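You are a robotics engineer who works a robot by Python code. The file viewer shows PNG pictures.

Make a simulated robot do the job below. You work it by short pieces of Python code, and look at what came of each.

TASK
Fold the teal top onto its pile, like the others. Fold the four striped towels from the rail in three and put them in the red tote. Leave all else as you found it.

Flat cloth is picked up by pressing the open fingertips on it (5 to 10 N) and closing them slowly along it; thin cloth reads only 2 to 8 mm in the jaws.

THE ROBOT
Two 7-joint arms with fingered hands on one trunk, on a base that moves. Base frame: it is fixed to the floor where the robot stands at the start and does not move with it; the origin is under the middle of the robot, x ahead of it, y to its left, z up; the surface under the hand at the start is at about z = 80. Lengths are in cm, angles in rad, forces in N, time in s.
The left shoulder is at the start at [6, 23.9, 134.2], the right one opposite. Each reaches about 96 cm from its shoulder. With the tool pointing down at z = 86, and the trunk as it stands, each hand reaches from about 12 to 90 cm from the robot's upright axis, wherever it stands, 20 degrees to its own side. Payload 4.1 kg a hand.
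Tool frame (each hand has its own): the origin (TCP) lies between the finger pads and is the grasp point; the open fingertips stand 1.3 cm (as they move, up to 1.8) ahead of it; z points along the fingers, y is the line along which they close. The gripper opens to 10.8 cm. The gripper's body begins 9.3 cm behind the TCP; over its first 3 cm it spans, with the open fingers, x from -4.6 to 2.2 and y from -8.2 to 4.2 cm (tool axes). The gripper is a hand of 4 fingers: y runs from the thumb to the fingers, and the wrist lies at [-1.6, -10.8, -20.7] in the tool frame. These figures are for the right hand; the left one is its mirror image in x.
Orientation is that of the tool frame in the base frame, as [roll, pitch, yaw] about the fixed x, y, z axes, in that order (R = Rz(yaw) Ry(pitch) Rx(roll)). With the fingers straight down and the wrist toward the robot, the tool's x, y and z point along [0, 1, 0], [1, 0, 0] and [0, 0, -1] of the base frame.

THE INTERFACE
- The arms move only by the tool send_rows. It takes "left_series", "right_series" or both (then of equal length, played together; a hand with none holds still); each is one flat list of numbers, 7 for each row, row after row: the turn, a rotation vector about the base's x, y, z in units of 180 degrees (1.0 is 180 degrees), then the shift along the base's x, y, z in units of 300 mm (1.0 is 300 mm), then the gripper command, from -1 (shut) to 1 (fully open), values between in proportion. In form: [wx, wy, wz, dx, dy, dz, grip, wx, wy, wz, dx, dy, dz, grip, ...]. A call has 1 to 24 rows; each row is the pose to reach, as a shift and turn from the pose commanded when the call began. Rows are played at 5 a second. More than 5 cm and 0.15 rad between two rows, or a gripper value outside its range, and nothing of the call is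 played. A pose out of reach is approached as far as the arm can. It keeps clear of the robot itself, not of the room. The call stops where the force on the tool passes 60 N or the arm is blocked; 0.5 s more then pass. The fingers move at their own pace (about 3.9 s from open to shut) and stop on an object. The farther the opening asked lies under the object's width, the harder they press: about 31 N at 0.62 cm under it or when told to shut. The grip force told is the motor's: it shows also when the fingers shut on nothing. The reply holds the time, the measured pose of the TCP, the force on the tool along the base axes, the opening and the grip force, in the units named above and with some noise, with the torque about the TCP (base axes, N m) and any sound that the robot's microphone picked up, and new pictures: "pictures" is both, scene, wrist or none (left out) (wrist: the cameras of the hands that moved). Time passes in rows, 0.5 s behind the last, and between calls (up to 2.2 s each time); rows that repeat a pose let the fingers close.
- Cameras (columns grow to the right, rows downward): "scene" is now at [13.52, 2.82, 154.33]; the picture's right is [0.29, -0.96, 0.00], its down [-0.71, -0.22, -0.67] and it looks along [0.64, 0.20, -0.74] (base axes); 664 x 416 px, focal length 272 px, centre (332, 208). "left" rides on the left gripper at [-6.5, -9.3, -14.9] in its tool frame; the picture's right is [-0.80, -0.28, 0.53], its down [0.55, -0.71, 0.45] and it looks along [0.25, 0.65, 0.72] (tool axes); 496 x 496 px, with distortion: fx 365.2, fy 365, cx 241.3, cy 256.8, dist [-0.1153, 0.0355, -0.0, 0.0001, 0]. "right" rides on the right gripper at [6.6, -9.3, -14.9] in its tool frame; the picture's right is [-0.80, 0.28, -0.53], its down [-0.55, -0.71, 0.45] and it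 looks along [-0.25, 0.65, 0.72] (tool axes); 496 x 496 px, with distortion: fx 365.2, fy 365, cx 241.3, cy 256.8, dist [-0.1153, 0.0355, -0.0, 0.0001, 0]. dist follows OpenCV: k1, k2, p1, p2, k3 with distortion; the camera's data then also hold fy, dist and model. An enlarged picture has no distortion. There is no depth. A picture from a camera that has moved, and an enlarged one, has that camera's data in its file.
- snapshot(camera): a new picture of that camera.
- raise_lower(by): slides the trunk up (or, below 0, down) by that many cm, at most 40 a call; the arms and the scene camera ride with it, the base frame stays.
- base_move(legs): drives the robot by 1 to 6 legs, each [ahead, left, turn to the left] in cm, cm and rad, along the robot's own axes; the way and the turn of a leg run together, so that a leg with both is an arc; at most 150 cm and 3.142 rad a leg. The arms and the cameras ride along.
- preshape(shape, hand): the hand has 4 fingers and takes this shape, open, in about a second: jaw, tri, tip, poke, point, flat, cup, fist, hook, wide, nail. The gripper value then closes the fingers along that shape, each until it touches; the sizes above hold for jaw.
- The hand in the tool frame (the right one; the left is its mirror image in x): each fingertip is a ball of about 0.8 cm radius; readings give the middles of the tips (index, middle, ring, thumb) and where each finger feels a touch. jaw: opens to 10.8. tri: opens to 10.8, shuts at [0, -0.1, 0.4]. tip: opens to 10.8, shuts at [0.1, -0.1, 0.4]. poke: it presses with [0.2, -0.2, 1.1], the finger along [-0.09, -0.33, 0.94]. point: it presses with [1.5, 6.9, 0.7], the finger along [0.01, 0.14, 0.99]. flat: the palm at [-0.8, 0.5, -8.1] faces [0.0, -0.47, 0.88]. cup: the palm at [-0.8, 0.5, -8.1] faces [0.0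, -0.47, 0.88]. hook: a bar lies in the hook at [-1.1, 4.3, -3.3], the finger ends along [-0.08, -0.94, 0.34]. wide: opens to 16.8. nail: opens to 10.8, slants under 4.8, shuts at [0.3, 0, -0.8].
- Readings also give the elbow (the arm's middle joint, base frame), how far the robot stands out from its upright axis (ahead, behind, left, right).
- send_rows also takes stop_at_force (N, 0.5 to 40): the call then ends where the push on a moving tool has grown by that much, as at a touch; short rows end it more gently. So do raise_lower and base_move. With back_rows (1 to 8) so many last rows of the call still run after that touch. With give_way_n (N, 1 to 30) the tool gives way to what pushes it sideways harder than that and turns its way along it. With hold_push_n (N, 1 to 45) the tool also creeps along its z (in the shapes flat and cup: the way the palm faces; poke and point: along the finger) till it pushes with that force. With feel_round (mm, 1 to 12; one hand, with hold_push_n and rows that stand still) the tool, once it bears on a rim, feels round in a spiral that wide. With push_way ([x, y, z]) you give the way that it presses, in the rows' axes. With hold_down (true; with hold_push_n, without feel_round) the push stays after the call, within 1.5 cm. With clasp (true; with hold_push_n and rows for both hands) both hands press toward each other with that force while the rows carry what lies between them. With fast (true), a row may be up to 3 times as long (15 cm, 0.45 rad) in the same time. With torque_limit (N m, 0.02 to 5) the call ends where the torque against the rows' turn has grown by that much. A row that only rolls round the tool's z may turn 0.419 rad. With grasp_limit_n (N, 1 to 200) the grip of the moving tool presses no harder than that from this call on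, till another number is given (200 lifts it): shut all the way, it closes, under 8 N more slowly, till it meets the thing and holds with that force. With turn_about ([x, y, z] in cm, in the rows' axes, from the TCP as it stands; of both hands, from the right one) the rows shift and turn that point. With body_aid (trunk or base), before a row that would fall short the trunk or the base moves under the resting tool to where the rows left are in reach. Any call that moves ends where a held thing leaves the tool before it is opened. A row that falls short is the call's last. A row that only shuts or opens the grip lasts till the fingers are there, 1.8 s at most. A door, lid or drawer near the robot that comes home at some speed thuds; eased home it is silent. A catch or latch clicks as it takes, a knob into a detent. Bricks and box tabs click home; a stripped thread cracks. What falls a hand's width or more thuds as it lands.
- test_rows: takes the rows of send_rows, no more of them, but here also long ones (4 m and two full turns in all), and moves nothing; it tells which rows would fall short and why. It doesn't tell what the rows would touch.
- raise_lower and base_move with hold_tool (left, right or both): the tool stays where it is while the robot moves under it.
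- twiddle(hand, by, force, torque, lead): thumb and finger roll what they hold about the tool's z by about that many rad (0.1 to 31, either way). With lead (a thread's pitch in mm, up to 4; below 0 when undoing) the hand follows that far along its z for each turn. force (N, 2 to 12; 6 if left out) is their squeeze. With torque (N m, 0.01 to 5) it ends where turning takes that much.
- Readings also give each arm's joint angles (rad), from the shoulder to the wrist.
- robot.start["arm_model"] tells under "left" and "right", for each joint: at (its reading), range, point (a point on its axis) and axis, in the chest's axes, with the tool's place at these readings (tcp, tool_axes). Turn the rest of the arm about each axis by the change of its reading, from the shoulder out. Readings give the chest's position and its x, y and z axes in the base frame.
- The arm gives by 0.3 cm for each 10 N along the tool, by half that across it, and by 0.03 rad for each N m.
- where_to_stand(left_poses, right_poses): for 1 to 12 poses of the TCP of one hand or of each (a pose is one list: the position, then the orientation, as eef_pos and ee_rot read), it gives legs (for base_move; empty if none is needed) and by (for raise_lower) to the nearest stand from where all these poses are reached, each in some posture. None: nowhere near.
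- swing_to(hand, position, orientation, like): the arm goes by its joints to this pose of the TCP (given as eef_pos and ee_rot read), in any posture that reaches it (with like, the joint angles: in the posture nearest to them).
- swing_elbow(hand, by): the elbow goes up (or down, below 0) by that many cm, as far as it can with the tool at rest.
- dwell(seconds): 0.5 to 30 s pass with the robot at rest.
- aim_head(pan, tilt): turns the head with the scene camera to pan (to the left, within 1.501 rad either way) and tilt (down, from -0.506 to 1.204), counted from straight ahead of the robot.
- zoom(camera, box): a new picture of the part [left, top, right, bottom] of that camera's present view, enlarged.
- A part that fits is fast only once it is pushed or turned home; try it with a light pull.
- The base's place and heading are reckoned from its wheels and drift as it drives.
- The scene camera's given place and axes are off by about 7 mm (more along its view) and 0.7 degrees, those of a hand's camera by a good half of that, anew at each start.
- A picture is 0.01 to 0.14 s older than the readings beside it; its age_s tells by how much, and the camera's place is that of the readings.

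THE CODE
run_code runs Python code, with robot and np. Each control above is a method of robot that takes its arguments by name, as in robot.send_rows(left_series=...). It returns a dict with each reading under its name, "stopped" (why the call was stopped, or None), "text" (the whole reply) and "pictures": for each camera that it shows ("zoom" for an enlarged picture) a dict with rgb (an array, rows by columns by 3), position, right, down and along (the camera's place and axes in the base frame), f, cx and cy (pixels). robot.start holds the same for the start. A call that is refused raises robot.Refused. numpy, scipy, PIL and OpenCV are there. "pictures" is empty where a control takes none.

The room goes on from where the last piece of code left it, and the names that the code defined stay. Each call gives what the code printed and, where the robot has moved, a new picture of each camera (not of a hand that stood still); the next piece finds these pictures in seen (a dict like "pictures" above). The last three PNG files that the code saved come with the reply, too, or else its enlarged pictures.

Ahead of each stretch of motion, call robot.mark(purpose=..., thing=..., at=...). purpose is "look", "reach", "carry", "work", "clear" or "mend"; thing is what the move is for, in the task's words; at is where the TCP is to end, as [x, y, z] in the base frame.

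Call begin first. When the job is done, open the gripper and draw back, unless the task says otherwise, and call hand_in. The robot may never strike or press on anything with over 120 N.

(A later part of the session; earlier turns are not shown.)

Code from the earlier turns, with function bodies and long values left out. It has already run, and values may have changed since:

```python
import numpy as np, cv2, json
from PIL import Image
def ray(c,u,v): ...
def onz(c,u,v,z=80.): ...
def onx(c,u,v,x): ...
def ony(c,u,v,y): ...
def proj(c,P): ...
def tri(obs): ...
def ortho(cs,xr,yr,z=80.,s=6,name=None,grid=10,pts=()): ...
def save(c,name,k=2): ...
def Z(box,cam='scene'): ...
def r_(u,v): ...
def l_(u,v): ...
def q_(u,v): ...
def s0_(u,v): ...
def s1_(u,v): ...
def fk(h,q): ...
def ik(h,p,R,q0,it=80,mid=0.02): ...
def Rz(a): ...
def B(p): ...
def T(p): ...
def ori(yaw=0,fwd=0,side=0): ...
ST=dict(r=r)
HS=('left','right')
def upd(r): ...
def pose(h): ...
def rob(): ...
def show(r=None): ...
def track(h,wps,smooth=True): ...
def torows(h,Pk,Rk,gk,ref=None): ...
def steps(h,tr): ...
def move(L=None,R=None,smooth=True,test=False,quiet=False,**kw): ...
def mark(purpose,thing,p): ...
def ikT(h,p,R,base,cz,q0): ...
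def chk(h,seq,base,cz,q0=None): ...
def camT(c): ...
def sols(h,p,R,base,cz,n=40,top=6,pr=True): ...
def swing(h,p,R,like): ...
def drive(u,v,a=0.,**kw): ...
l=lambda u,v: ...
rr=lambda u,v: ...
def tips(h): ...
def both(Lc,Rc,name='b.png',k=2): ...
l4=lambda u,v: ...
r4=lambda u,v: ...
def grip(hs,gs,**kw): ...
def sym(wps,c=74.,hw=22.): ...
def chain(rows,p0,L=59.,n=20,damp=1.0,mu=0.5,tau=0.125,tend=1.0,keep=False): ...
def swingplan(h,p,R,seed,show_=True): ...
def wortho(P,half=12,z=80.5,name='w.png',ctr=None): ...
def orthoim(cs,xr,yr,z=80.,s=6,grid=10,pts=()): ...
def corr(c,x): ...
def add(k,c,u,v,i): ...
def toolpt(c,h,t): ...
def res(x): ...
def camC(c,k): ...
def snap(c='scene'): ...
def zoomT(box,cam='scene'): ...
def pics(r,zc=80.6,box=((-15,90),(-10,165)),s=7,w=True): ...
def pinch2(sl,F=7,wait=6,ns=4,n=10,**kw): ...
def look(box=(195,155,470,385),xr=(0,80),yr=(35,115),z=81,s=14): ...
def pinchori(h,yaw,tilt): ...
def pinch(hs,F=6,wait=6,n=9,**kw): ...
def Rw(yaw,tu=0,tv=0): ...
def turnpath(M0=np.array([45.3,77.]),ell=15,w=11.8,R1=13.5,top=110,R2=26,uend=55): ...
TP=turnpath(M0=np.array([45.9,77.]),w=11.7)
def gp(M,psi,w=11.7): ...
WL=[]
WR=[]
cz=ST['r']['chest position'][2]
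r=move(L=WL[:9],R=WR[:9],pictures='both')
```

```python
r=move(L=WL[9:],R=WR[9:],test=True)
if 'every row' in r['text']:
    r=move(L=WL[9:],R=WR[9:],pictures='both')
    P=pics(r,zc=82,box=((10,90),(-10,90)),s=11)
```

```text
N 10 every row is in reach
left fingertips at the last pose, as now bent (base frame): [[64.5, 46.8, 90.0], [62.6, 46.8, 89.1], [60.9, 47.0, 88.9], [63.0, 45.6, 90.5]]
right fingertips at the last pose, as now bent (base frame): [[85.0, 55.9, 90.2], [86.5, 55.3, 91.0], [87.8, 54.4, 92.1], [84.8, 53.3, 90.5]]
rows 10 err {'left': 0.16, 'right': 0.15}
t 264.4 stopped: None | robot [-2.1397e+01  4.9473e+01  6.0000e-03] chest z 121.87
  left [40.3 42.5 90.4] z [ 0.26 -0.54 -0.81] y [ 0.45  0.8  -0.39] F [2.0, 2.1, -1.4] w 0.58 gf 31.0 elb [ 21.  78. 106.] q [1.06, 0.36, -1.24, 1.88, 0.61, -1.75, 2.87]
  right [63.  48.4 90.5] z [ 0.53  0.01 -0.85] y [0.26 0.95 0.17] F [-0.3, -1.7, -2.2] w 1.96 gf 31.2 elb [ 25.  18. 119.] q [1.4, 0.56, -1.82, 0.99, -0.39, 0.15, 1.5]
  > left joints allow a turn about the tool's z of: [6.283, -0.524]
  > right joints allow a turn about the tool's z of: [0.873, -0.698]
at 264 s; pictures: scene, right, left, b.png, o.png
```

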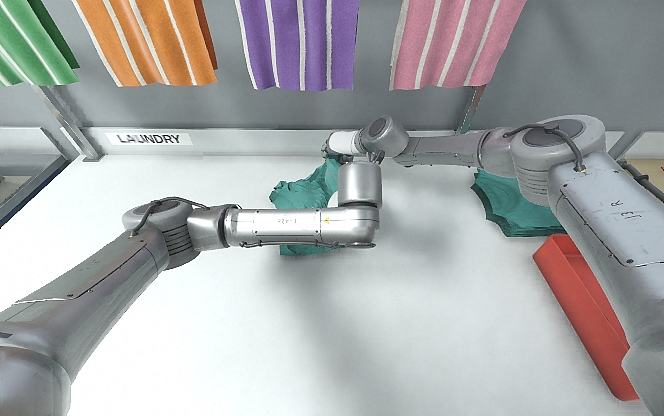

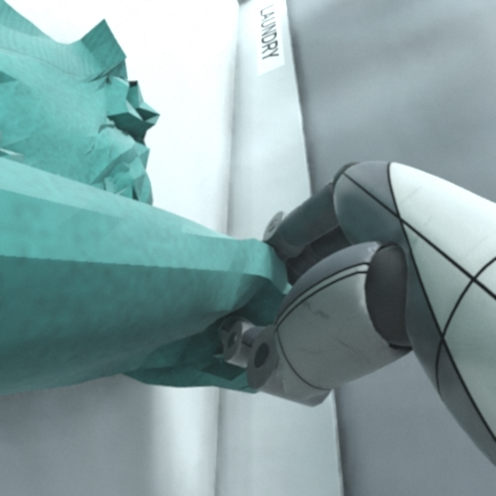

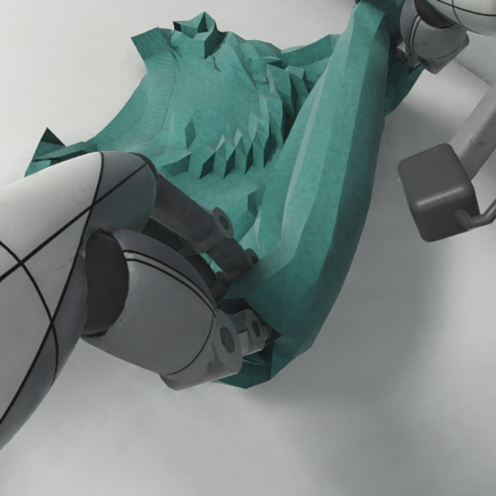

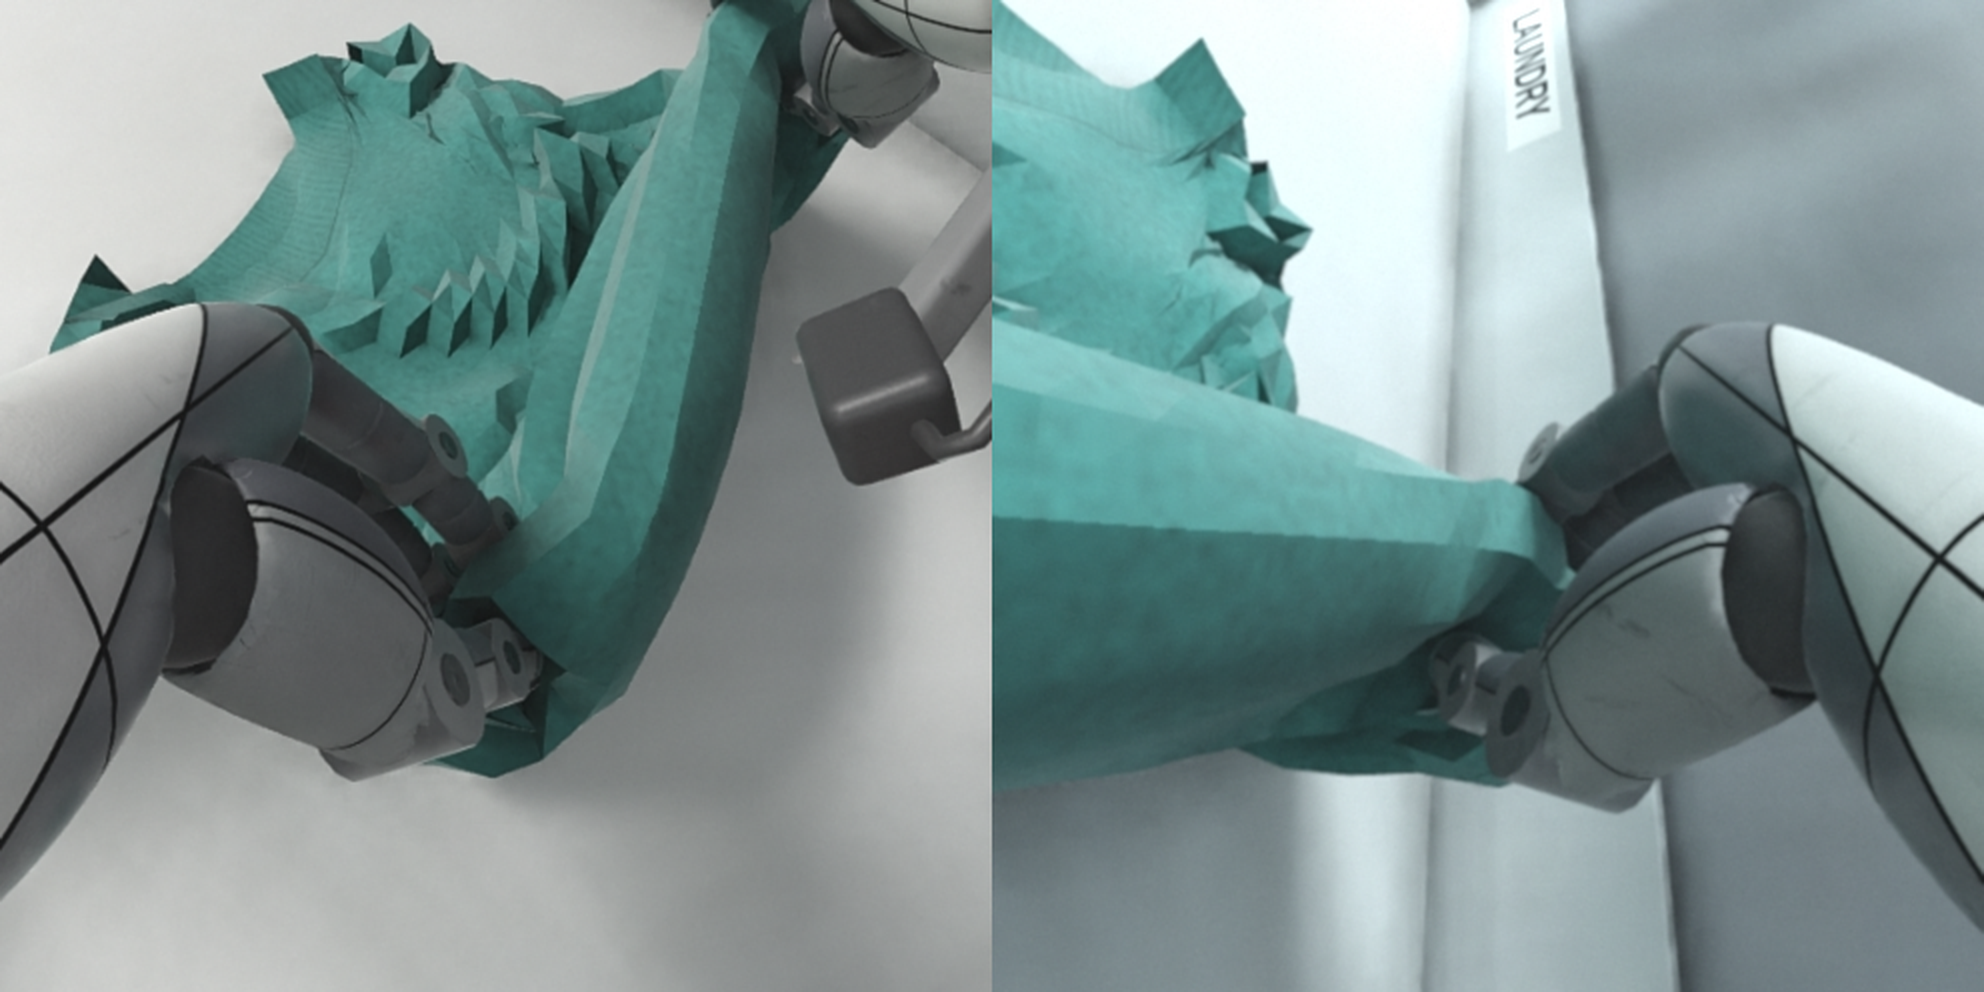

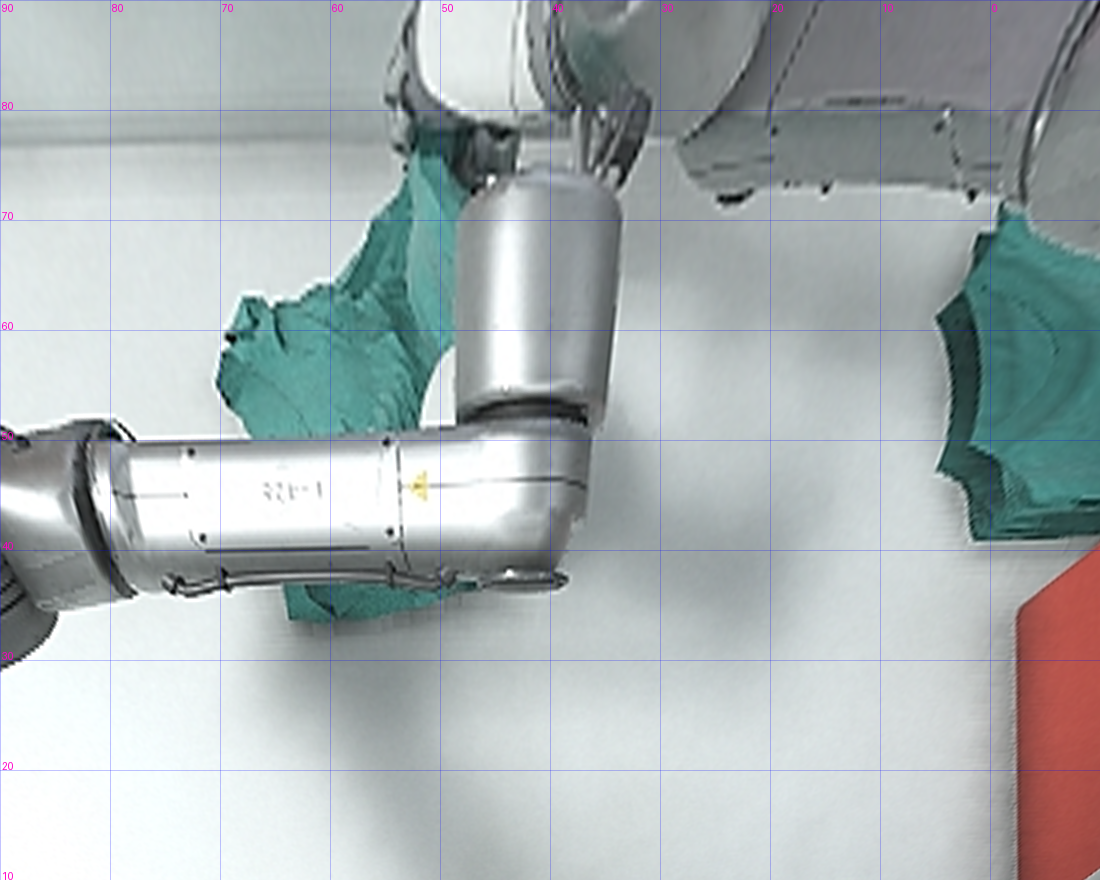

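```python
cz=ST['r']['chest position'][2]
a,b=gp(np.array([56.5,37.5]),np.radians(96))
L1=[(5,(*a,92),Rw(68,18,-32),None)];R1=[(5,(*b,92),Rw(70,34,0),None)]
r=move(L=L1,R=R1,test=True)
a2,b2=gp(np.array([56.5,35]),np.radians(90))
r=move(L=L1+[(5,(*a2,87),Rw(66,18,-32),None)],R=R1+[(5,(*b2,87),Rw(70,34,0),None)],test=True)
for h,(p,Q) in (('left',L1[0][1:3]),('right',R1[0][1:3])):
    q,ep,er,pts=ikT(h,p,Q,rob(),cz,ST['r'][h+'_joint angles']);print(h,q.round(2),ep,er);print(pts.round(0))
Za=zoomT((440,130,664,270));save(Za,'a.png',2)
```

```text
N 5 every row is in reach
left fingertips at the last pose, as now bent (base frame): [[69.8, 40.8, 91.7], [67.8, 41.0, 90.7], [66.1, 41.3, 90.4], [68.1, 39.7, 92.1]]
right fingertips at the last pose, as now bent (base frame): [[91.2, 46.7, 91.7], [92.6, 46.1, 92.6], [93.6, 45.0, 93.8], [90.6, 44.2, 92.1]]
N 10 every row is in reach
left fingertips at the last pose, as now bent (base frame): [[69.8, 39.5, 86.7], [67.9, 39.7, 85.7], [66.2, 40.0, 85.4], [68.1, 38.4, 87.1]]
right fingertips at the last pose, as now bent (base frame): [[91.6, 43.0, 86.7], [92.9, 42.4, 87.6], [94.0, 41.3, 88.8], [91.0, 40.5, 87.1]]
left [ 1.    0.1  -1.02  1.55  0.39 -1.74  2.54] 0.013842221910190166 0.0002896379590270764
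[[-15.  66. 122.]
 [-13.  73. 123.]
 [ -3.  73. 116.]
 [ 19.  69. 102.]
 [ 24.  59. 103.]
 [ 33.  39. 112.]
 [ 35.  40. 107.]]
right [ 1.26  0.55 -1.52  0.65 -0.49  0.42  1.32] 0.0037973560769835623 0.0001963055139172638
[[-14.  33. 122.]
 [-12.  26. 123.]
 [ -2.  22. 121.]
 [ 24.  17. 114.]
 [ 34.  17. 111.]
 [ 55.  28. 108.]
 [ 58.  31. 105.]]
at 265 s; pictures: scene, a.png
```

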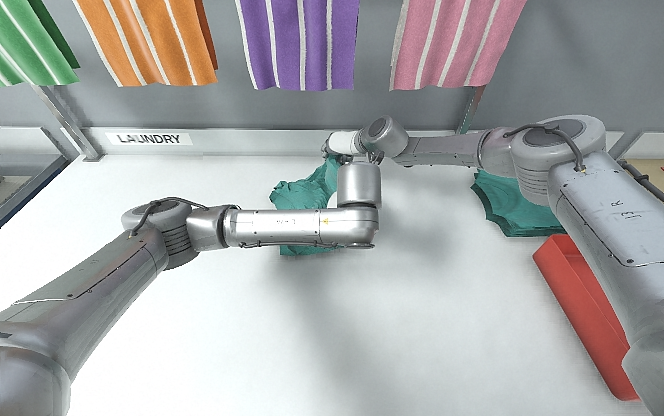

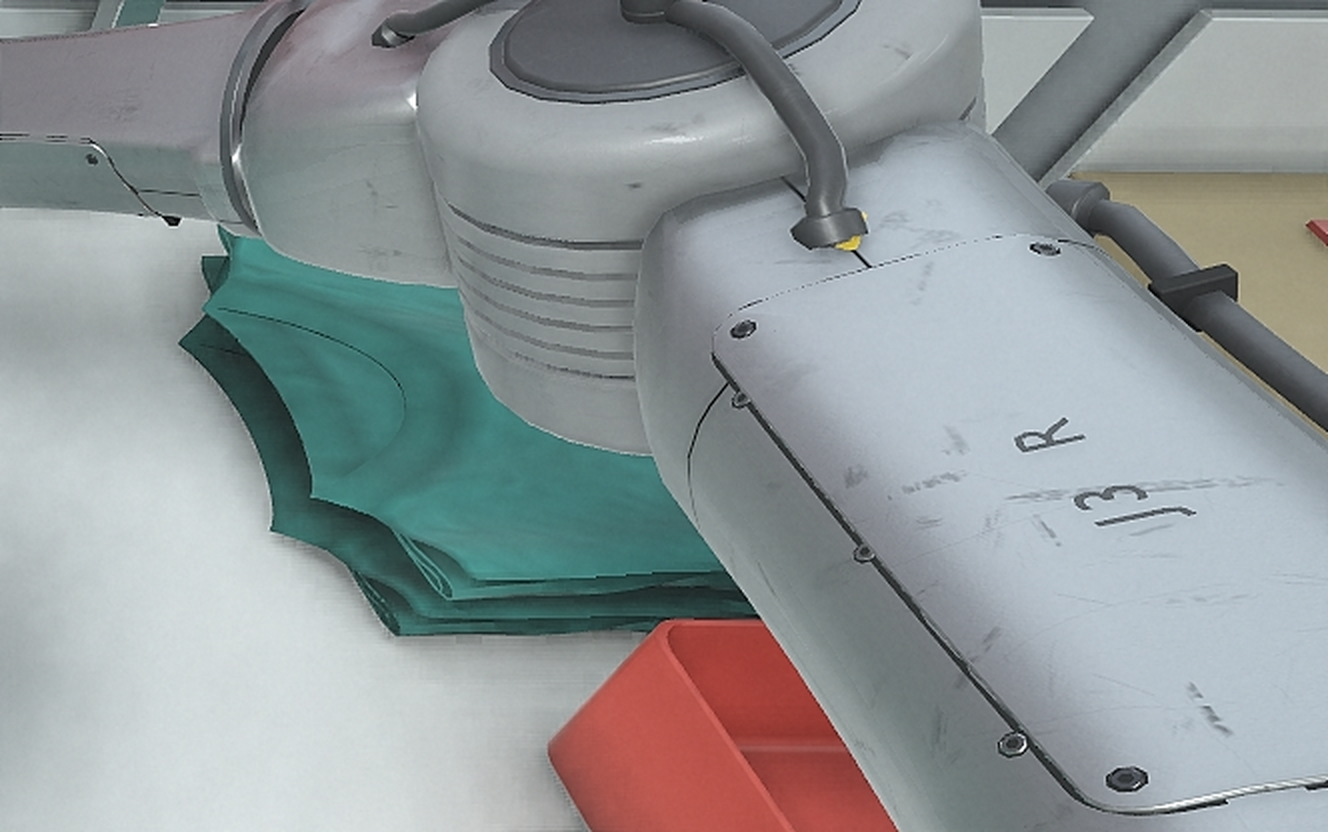

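```python
a,b=gp(np.array([56.8,37.5]),np.radians(98))
r=move(L=[(6,(*a,90.8),Rw(68,18,-32),None)],R=[(6,(*b,90.8),Rw(70,36,0),None)])
r=drive(-21.4,22.0,0.)
P={k:snap(k) for k in ('scene','left','right')};both(P['left'],P['right'])
Image.fromarray(orthoim([P['scene']],(10,90),(-45,55),z=82,s=11)).save('o.png')
```

```text
rows 6 err {'left': 0.08, 'right': 0.06}
t 266.8 stopped: None | robot [-2.1397e+01  4.9473e+01  6.0000e-03] chest z 121.88
  left [45.2 35.9 90.8] z [ 0.26 -0.53 -0.81] y [ 0.5   0.79 -0.35] F [0.6, 3.5, -2.9] w 0.58 gf 31.3 elb [ 23.  72. 108.] q [1.17, 0.21, -1.26, 1.59, 0.61, -1.63, 2.78]
  right [68.4 39.1 90.8] z [ 0.59 -0.   -0.81] y [0.28 0.94 0.2 ] F [-0.4, -0.3, 0.0] w 1.96 gf 30.7 elb [ 24.  16. 114.] q [1.26, 0.59, -1.58, 0.76, -0.36, 0.32, 1.21]
  > left joints allow a turn about the tool's z of: [6.283, -0.873]
  > right joints allow a turn about the tool's z of: [0.873, -0.349]
t 269.4 stopped: None | robot [-2.1276e+01  2.2666e+01 -5.0000e-03] chest z 121.88
  left [45.2  8.2 90.8] z [ 0.26 -0.53 -0.81] y [ 0.52  0.78 -0.35] F [1.6, 1.1, -1.5] w 0.58 gf 31.3 elb [ 23.  44. 108.] q [1.17, 0.21, -1.27, 1.59, 0.6, -1.62, 2.78]
  right [68.4 11.  90.8] z [ 0.59 -0.01 -0.81] y [0.29 0.94 0.2 ] F [0.0, -0.5, 0.1] w 1.96 gf 31.5 elb [ 24. -12. 114.] q [1.26, 0.59, -1.58, 0.76, -0.36, 0.31, 1.21]
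at 269 s; pictures: scene, right, left, b.png, o.png
```

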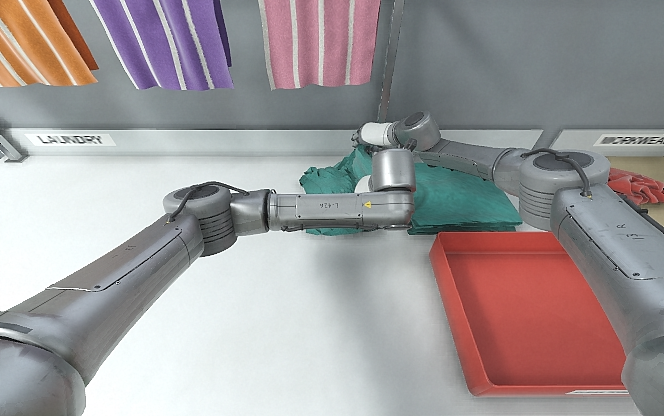

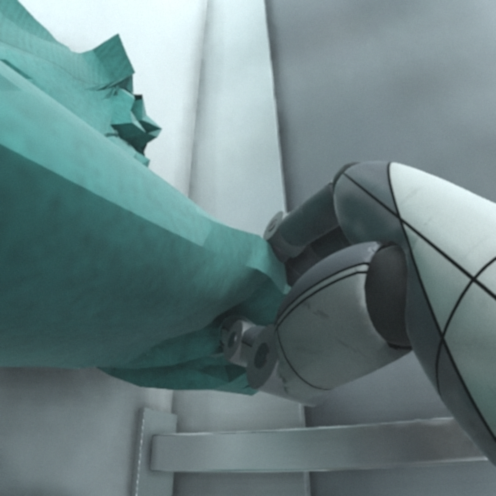

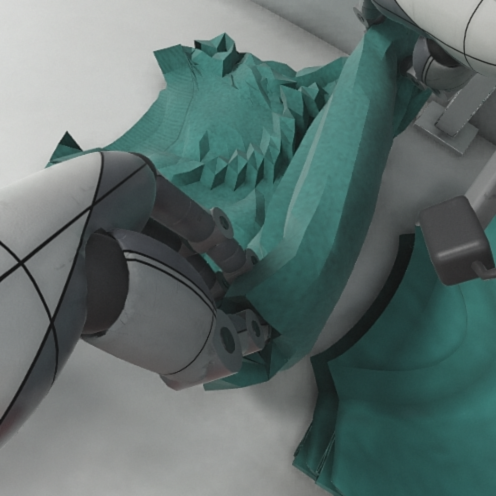

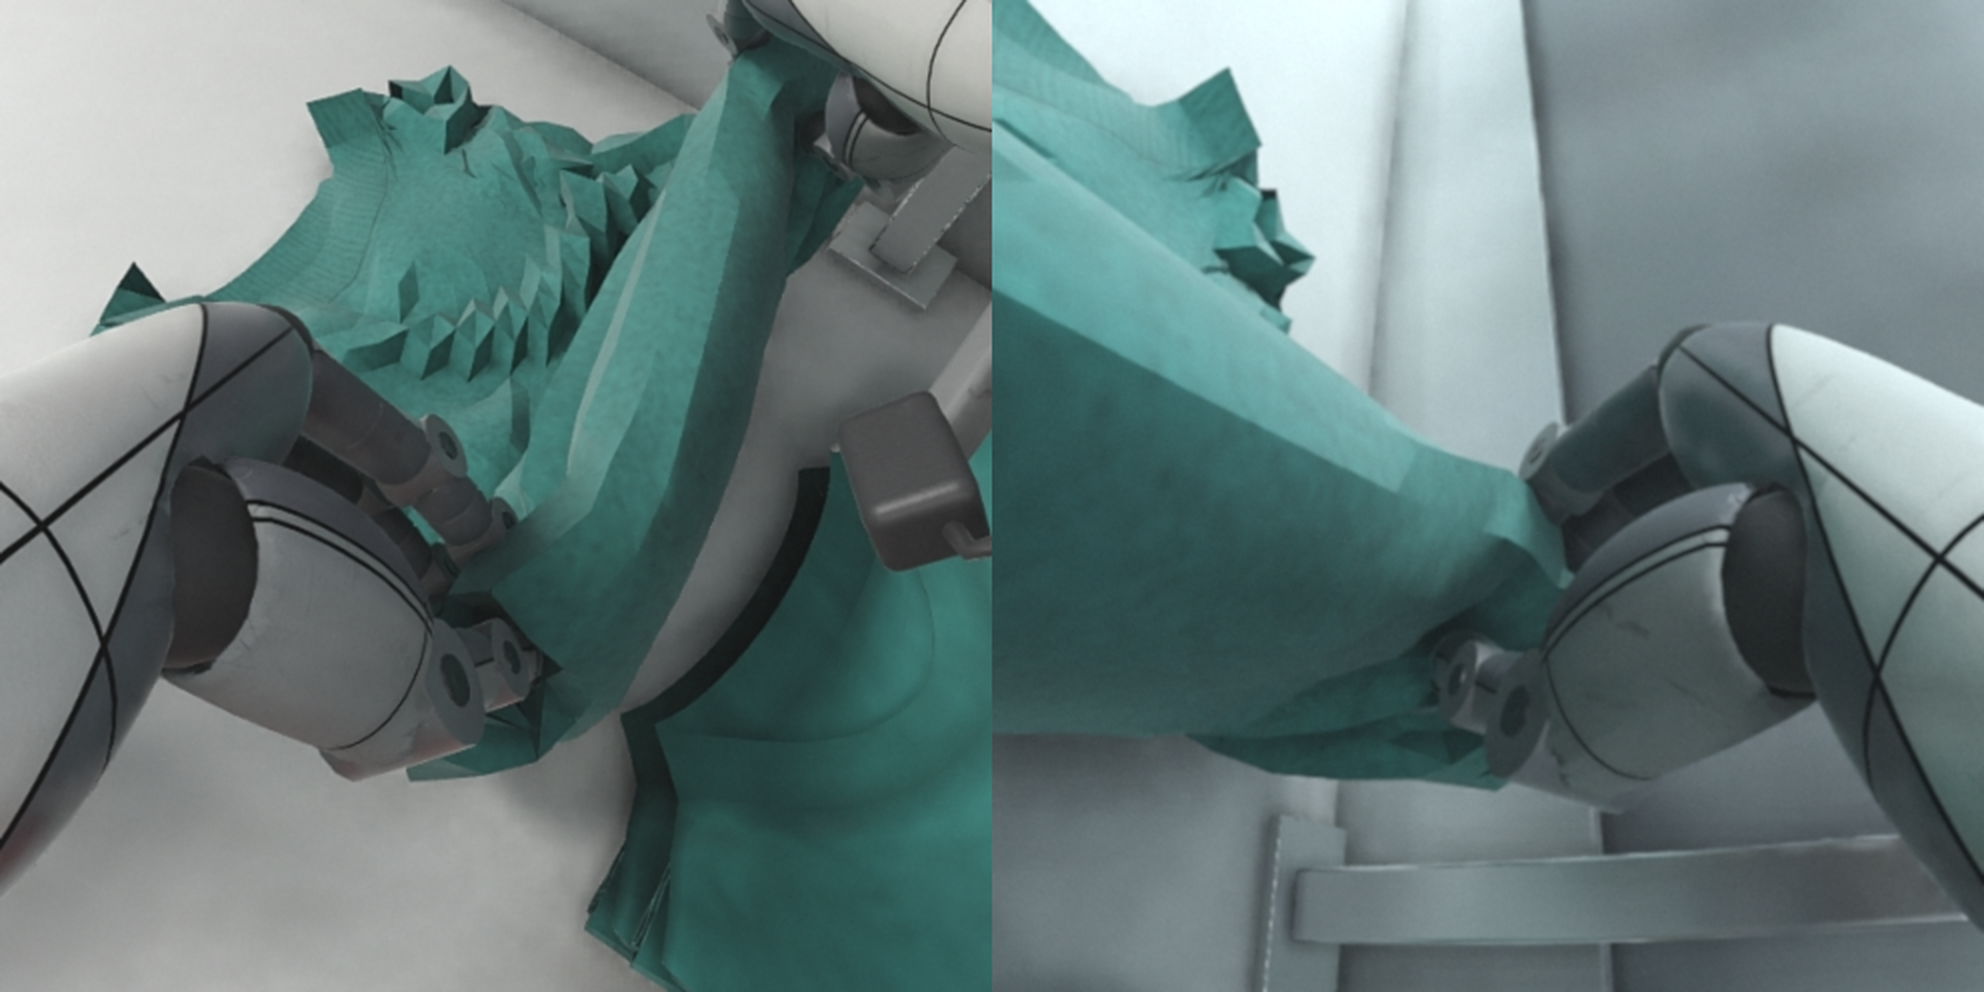

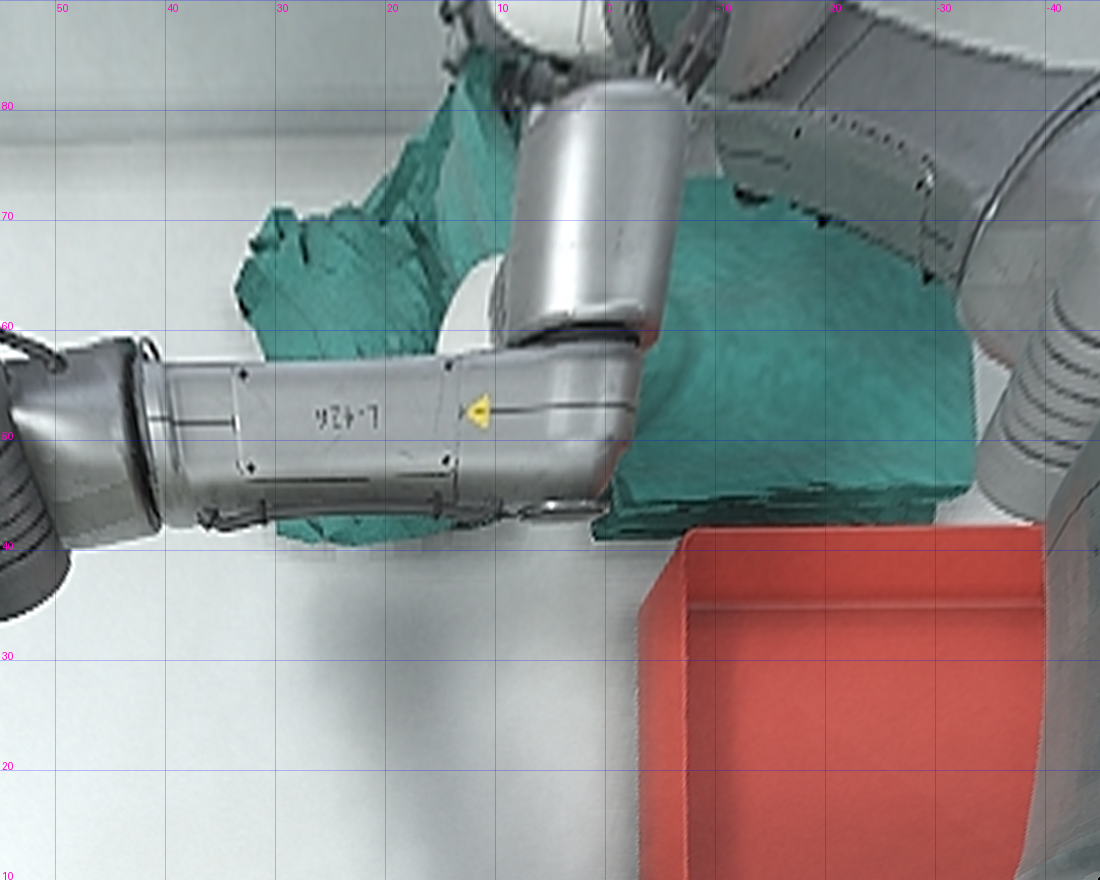

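```python
a,b=gp(np.array([56.9,8.3]),np.radians(91))
L1=[(4,(*a,93.5),Rw(66,18,-32),None)];R1=[(4,(*b,93.5),Rw(68,36,0),None)]
r=move(L=L1,R=R1,test=True)
if 'every row' in r['text']:
    r=move(L=L1,R=R1)
    r=drive(-21.4,-2.0,0.)
    P={k:snap(k) for k in ('scene','left','right')};both(P['left'],P['right'])
    Image.fromarray(orthoim([P['scene']],(10,90),(-55,45),z=85,s=11)).save('o.png')
```

```text
N 4 every row is in reach
left fingertips at the last pose, as now bent (base frame): [[72.4, 12.7, 93.2], [70.5, 12.9, 92.2], [68.8, 13.2, 91.8], [70.7, 11.6, 93.6]]
right fingertips at the last pose, as now bent (base frame): [[94.1, 16.7, 93.3], [95.4, 15.9, 94.2], [96.4, 14.8, 95.4], [93.5, 14.2, 93.6]]
rows 4 err {'left': 0.19, 'right': 0.26}
t 271.6 stopped: None | robot [-2.1285e+01  2.2677e+01 -5.0000e-03] chest z 121.88
  left [45.1  8.3 93.5] z [ 0.26 -0.53 -0.8 ] y [ 0.54  0.77 -0.34] F [2.7, 1.1, -2.0] w 0.58 gf 31.0 elb [ 24.  45. 109.] q [1.19, 0.23, -1.23, 1.64, 0.62, -1.66, 2.76]
  right [68.5  8.7 93.6] z [ 0.59  0.   -0.81] y [0.3  0.93 0.22] F [1.3, 0.1, -1.2] w 1.96 gf 30.9 elb [ 23. -14. 116.] q [1.28, 0.66, -1.58, 0.81, -0.35, 0.34, 1.24]
  > left joints allow a turn about the tool's z of: [6.283, -0.698]
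  > right joints allow a turn about the tool's z of: [1.047, -0.524]
t 274.1 stopped: None | robot [-2.1076e+01 -2.1820e+00 -1.0000e-03] chest z 121.88
  left [ 45.3 -16.3  93.5] z [ 0.26 -0.53 -0.81] y [ 0.53  0.78 -0.34] F [-0.3, 2.2, -2.0] w 0.58 gf 31.7 elb [ 24.  20. 109.] q [1.19, 0.23, -1.23, 1.63, 0.62, -1.67, 2.76]
  right [ 68.5 -15.7  93.6] z [ 0.59  0.   -0.81] y [0.3  0.93 0.22] F [1.0, -0.5, -0.7] w 1.96 gf 30.8 elb [ 23. -39. 116.] q [1.28, 0.66, -1.58, 0.82, -0.36, 0.32, 1.25]
at 274 s; pictures: scene, right, left, b.png, o.png
```

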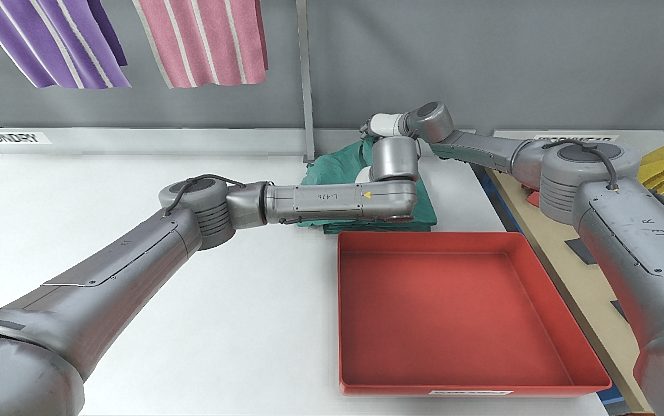

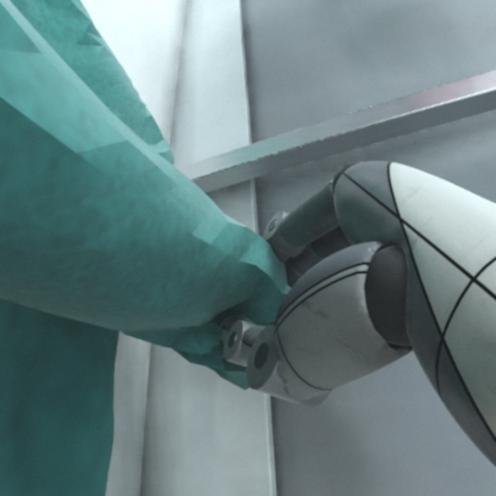

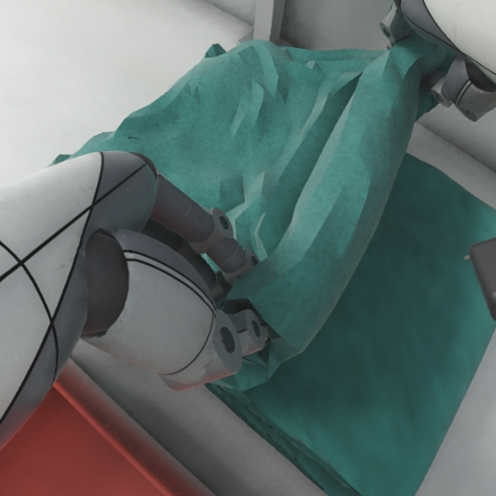

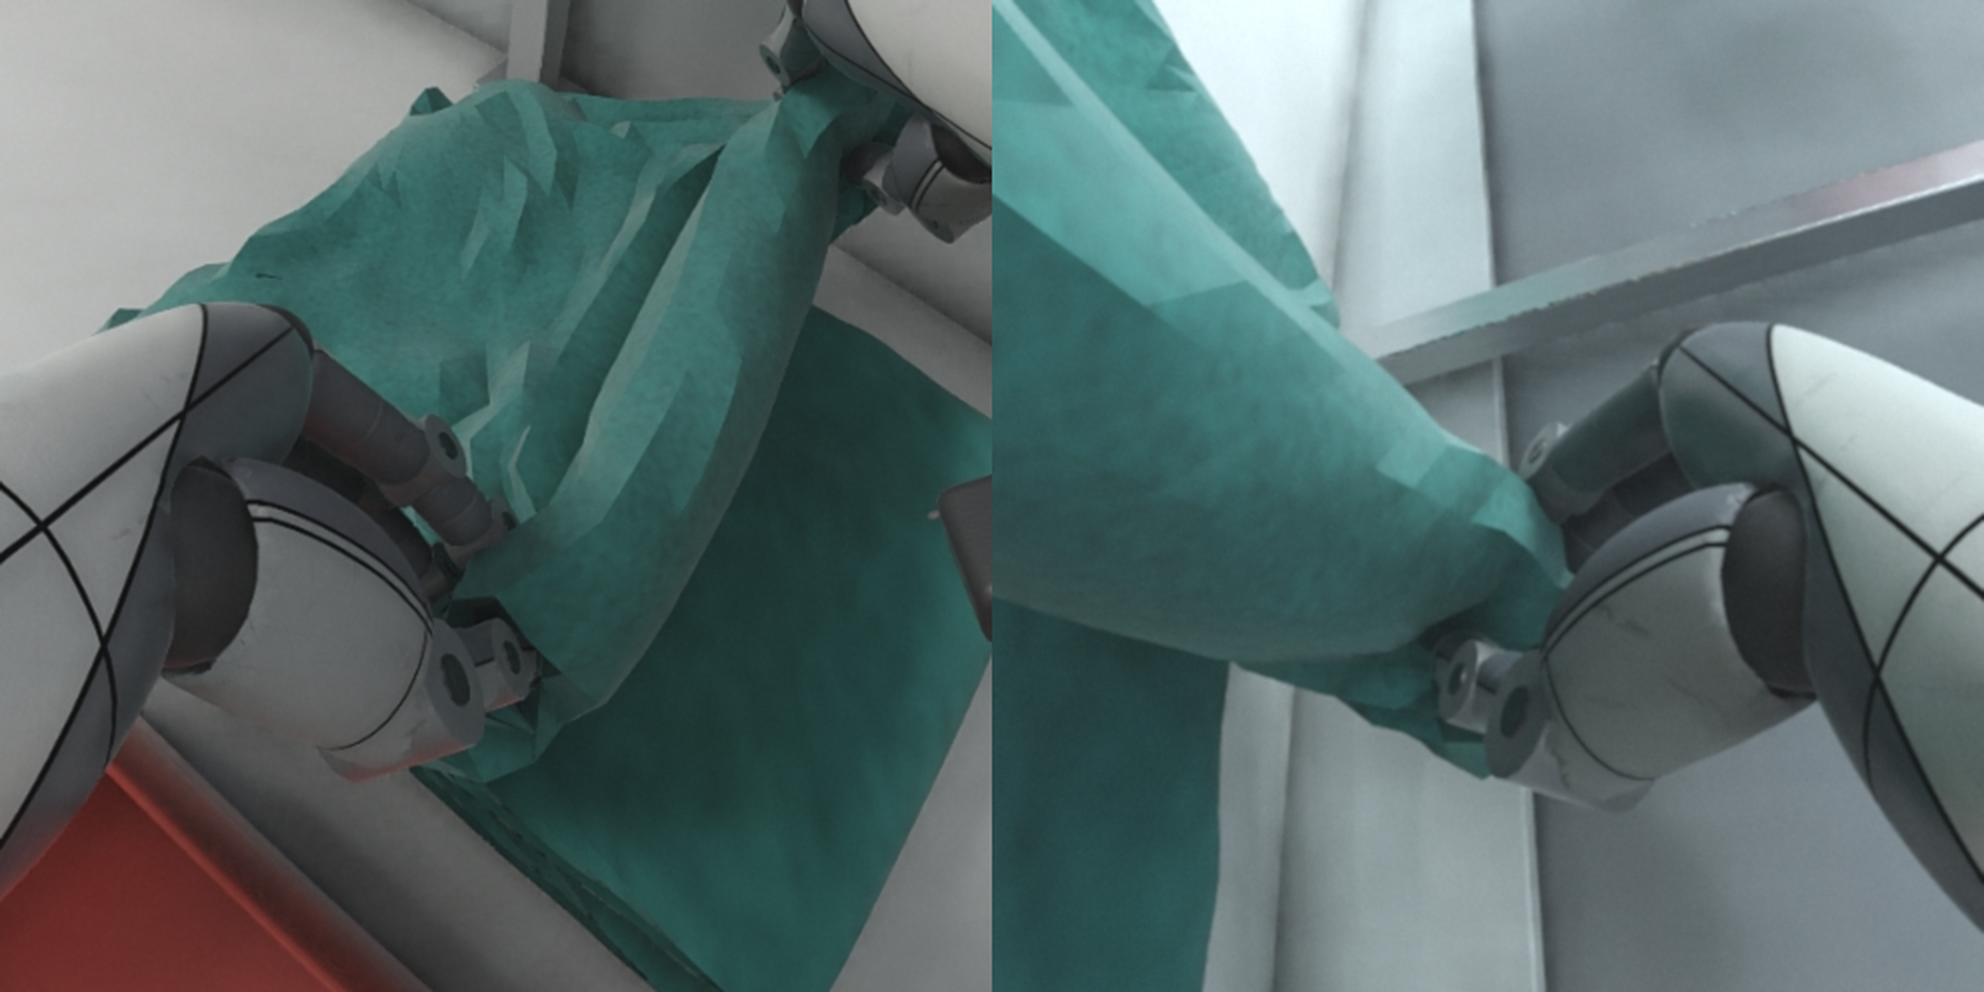

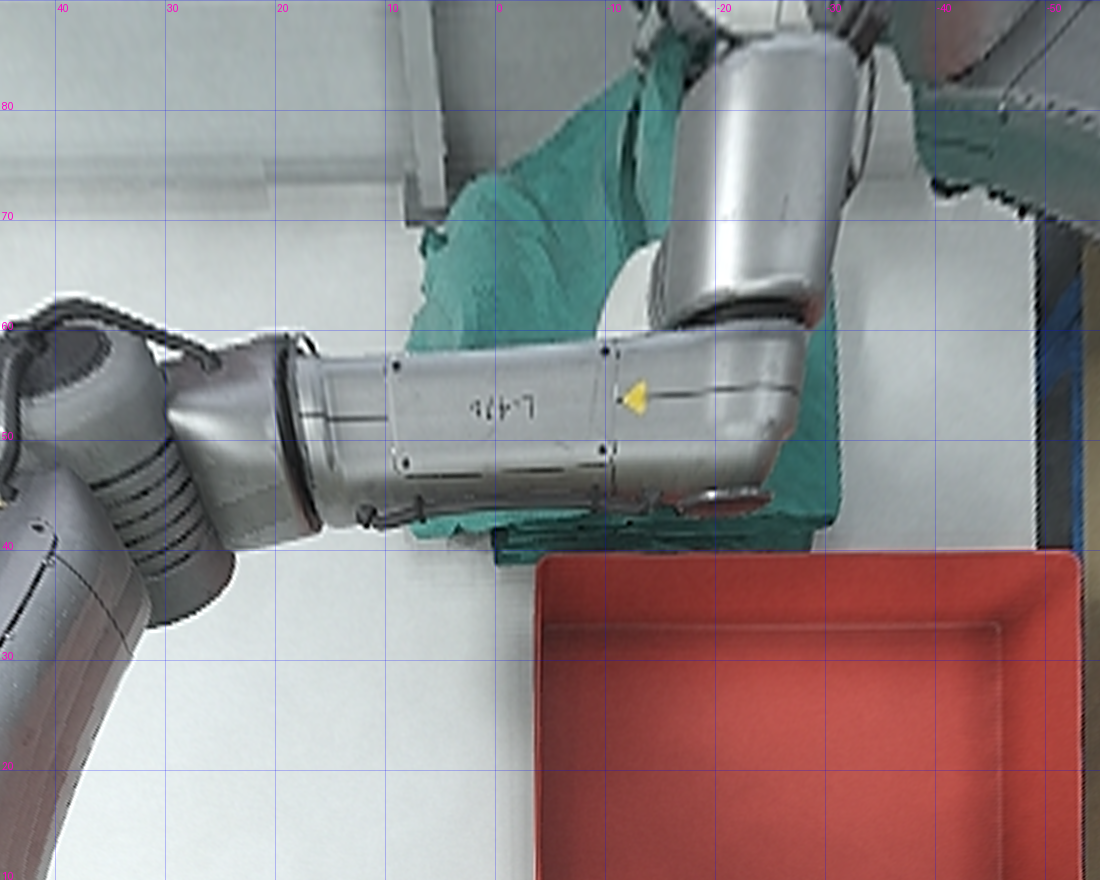

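```python
A=orthoim([P['left']],(35,80),(-40,15),z=84.5,s=16,grid=5,pts=[pose(h)[0] for h in HS])
Image.fromarray(A).save('w.png')
A=orthoim([P['right']],(35,80),(-40,15),z=84.5,s=16,grid=5,pts=[pose(h)[0] for h in HS])
Image.fromarray(A).save('w2.png')
Za=zoomT((280,120,460,250));save(Za,'a.png',2)
```

```text
at 274 s; pictures: w.png, w2.png, a.png
```

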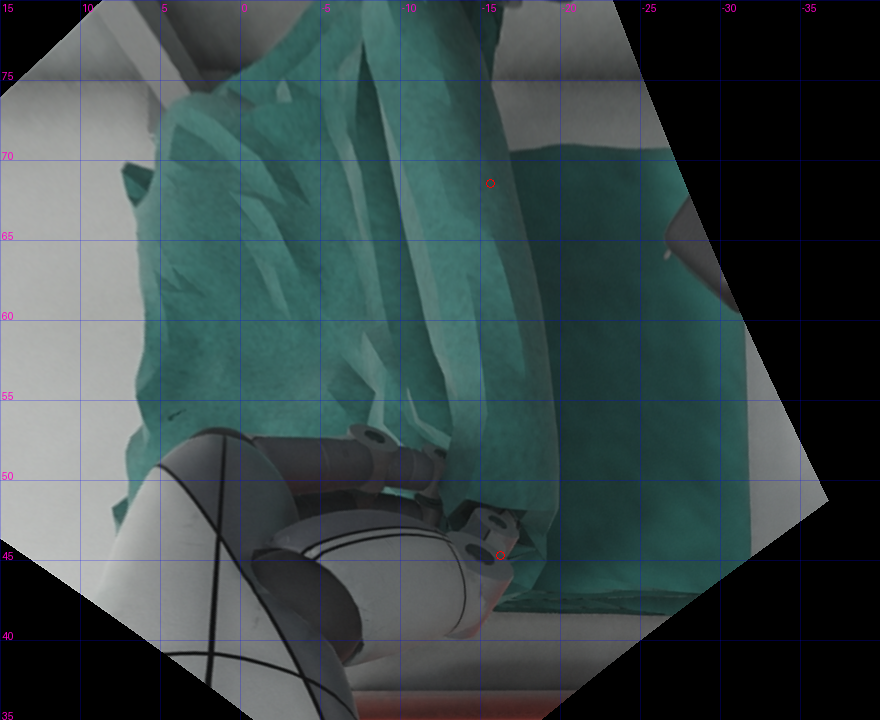

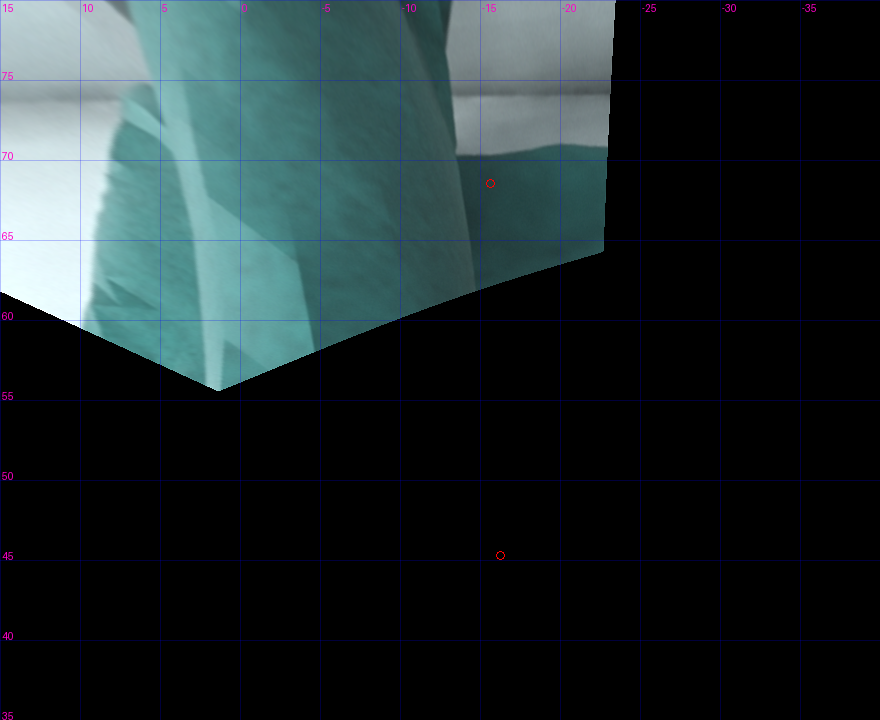

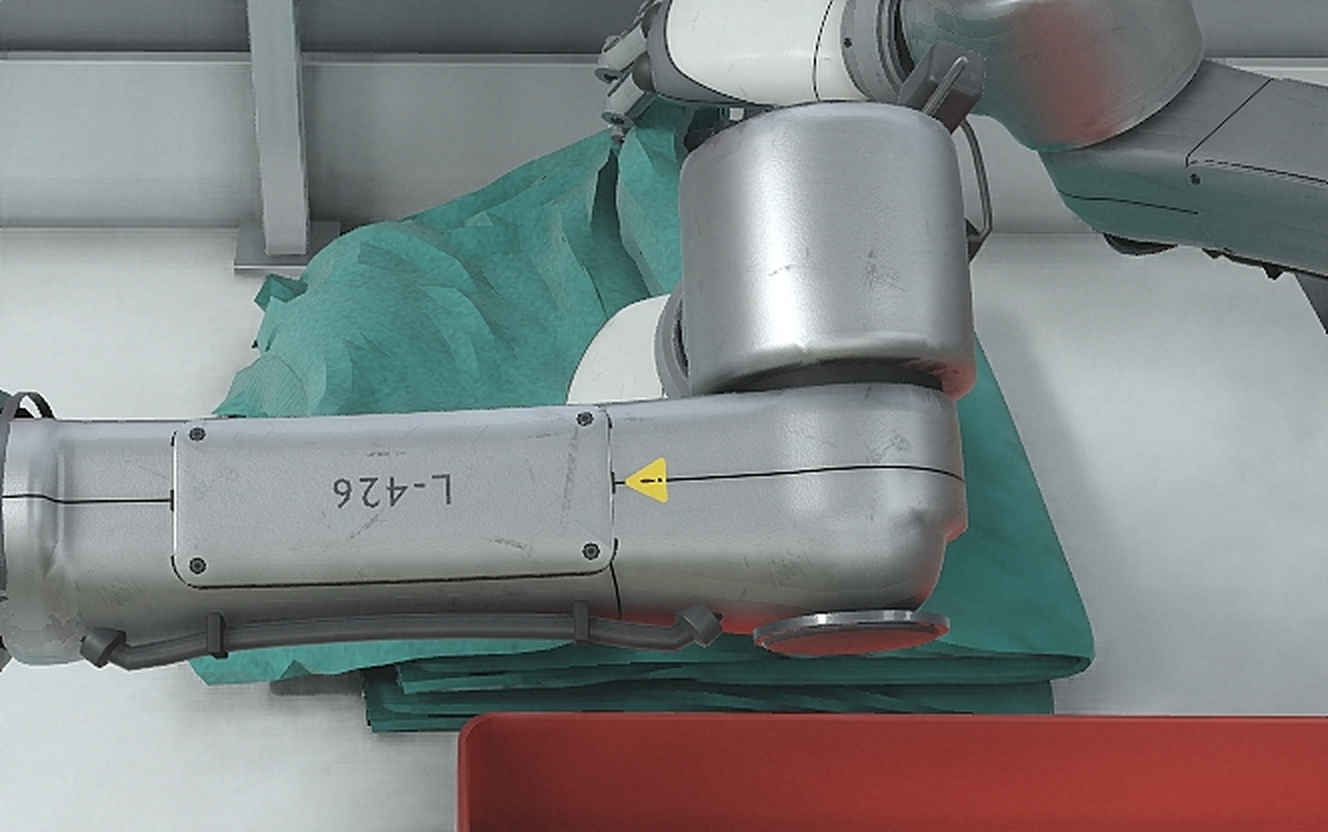

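```python
L1=[(3,(45.2,-17.6,89.6),Rw(66,18,-32),None)];R1=[(3,(68.6,-17.4,89.8),Rw(68,34,0),None)]
r=move(L=L1,R=R1,test=True)
if 'every row' in r['text']:
    r=move(L=L1,R=R1)
    r=drive(-21.2,-11.6,0.)
    P={k:snap(k) for k in ('scene','left','right')};both(P['left'],P['right'])
    Image.fromarray(orthoim([P['left']],(35,80),(-45,15),z=85.5,s=16,grid=5,pts=[pose(h)[0] for h in HS])).save('w.png')
    Za=zoomT((240,120,440,250));save(Za,'a.png',2)
```

```text
N 3 every row is in reach
left fingertips at the last pose, as now bent (base frame): [[74.5, -13.1, 89.2], [72.7, -12.9, 88.3], [71.0, -12.6, 87.9], [72.9, -14.2, 89.7]]
right fingertips at the last pose, as now bent (base frame): [[96.3, -9.4, 89.5], [97.6, -10.1, 90.3], [98.7, -11.3, 91.5], [95.7, -11.8, 89.8]]
rows 3 err {'left': 0.04, 'right': 0.09}
t 275.4 stopped: None | robot [-2.1075e+01 -2.1720e+00 -1.0000e-03] chest z 121.89
  left [ 45.2 -17.6  89.6] z [ 0.26 -0.53 -0.81] y [ 0.54  0.78 -0.33] F [0.8, -1.1, 0.9] w 0.58 gf 31.1 elb [ 23.  18. 107.] q [1.15, 0.18, -1.28, 1.55, 0.56, -1.61, 2.76]
  right [ 68.5 -17.5  89.8] z [ 0.56 -0.   -0.83] y [0.31 0.93 0.21] F [1.3, -0.6, 2.4] w 1.96 gf 30.9 elb [ 23. -38. 114.] q [1.22, 0.62, -1.56, 0.72, -0.33, 0.38, 1.18]
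  > left joints allow a turn about the tool's z of: [6.283, -1.047]
  > right joints allow a turn about the tool's z of: [1.047, -0.349]
t 277.2 stopped: None | robot [-2.0945e+01 -1.1573e+01 -3.0000e-03] chest z 121.88
  left [ 45.1 -26.9  89.6] z [ 0.26 -0.53 -0.81] y [ 0.53  0.78 -0.34] F [-0.7, 0.4, -0.8] w 0.58 gf 31.2 elb [ 23.   9. 107.] q [1.15, 0.18, -1.28, 1.55, 0.56, -1.61, 2.76]
  right [ 68.5 -26.7  89.8] z [ 0.56 -0.   -0.83] y [0.31 0.93 0.21] F [1.1, -1.5, -0.7] w 1.96 gf 30.6 elb [ 23. -47. 114.] q [1.22, 0.62, -1.56, 0.72, -0.33, 0.38, 1.19]
at 277 s; pictures: scene, right, left, b.png, w.png, a.png
```

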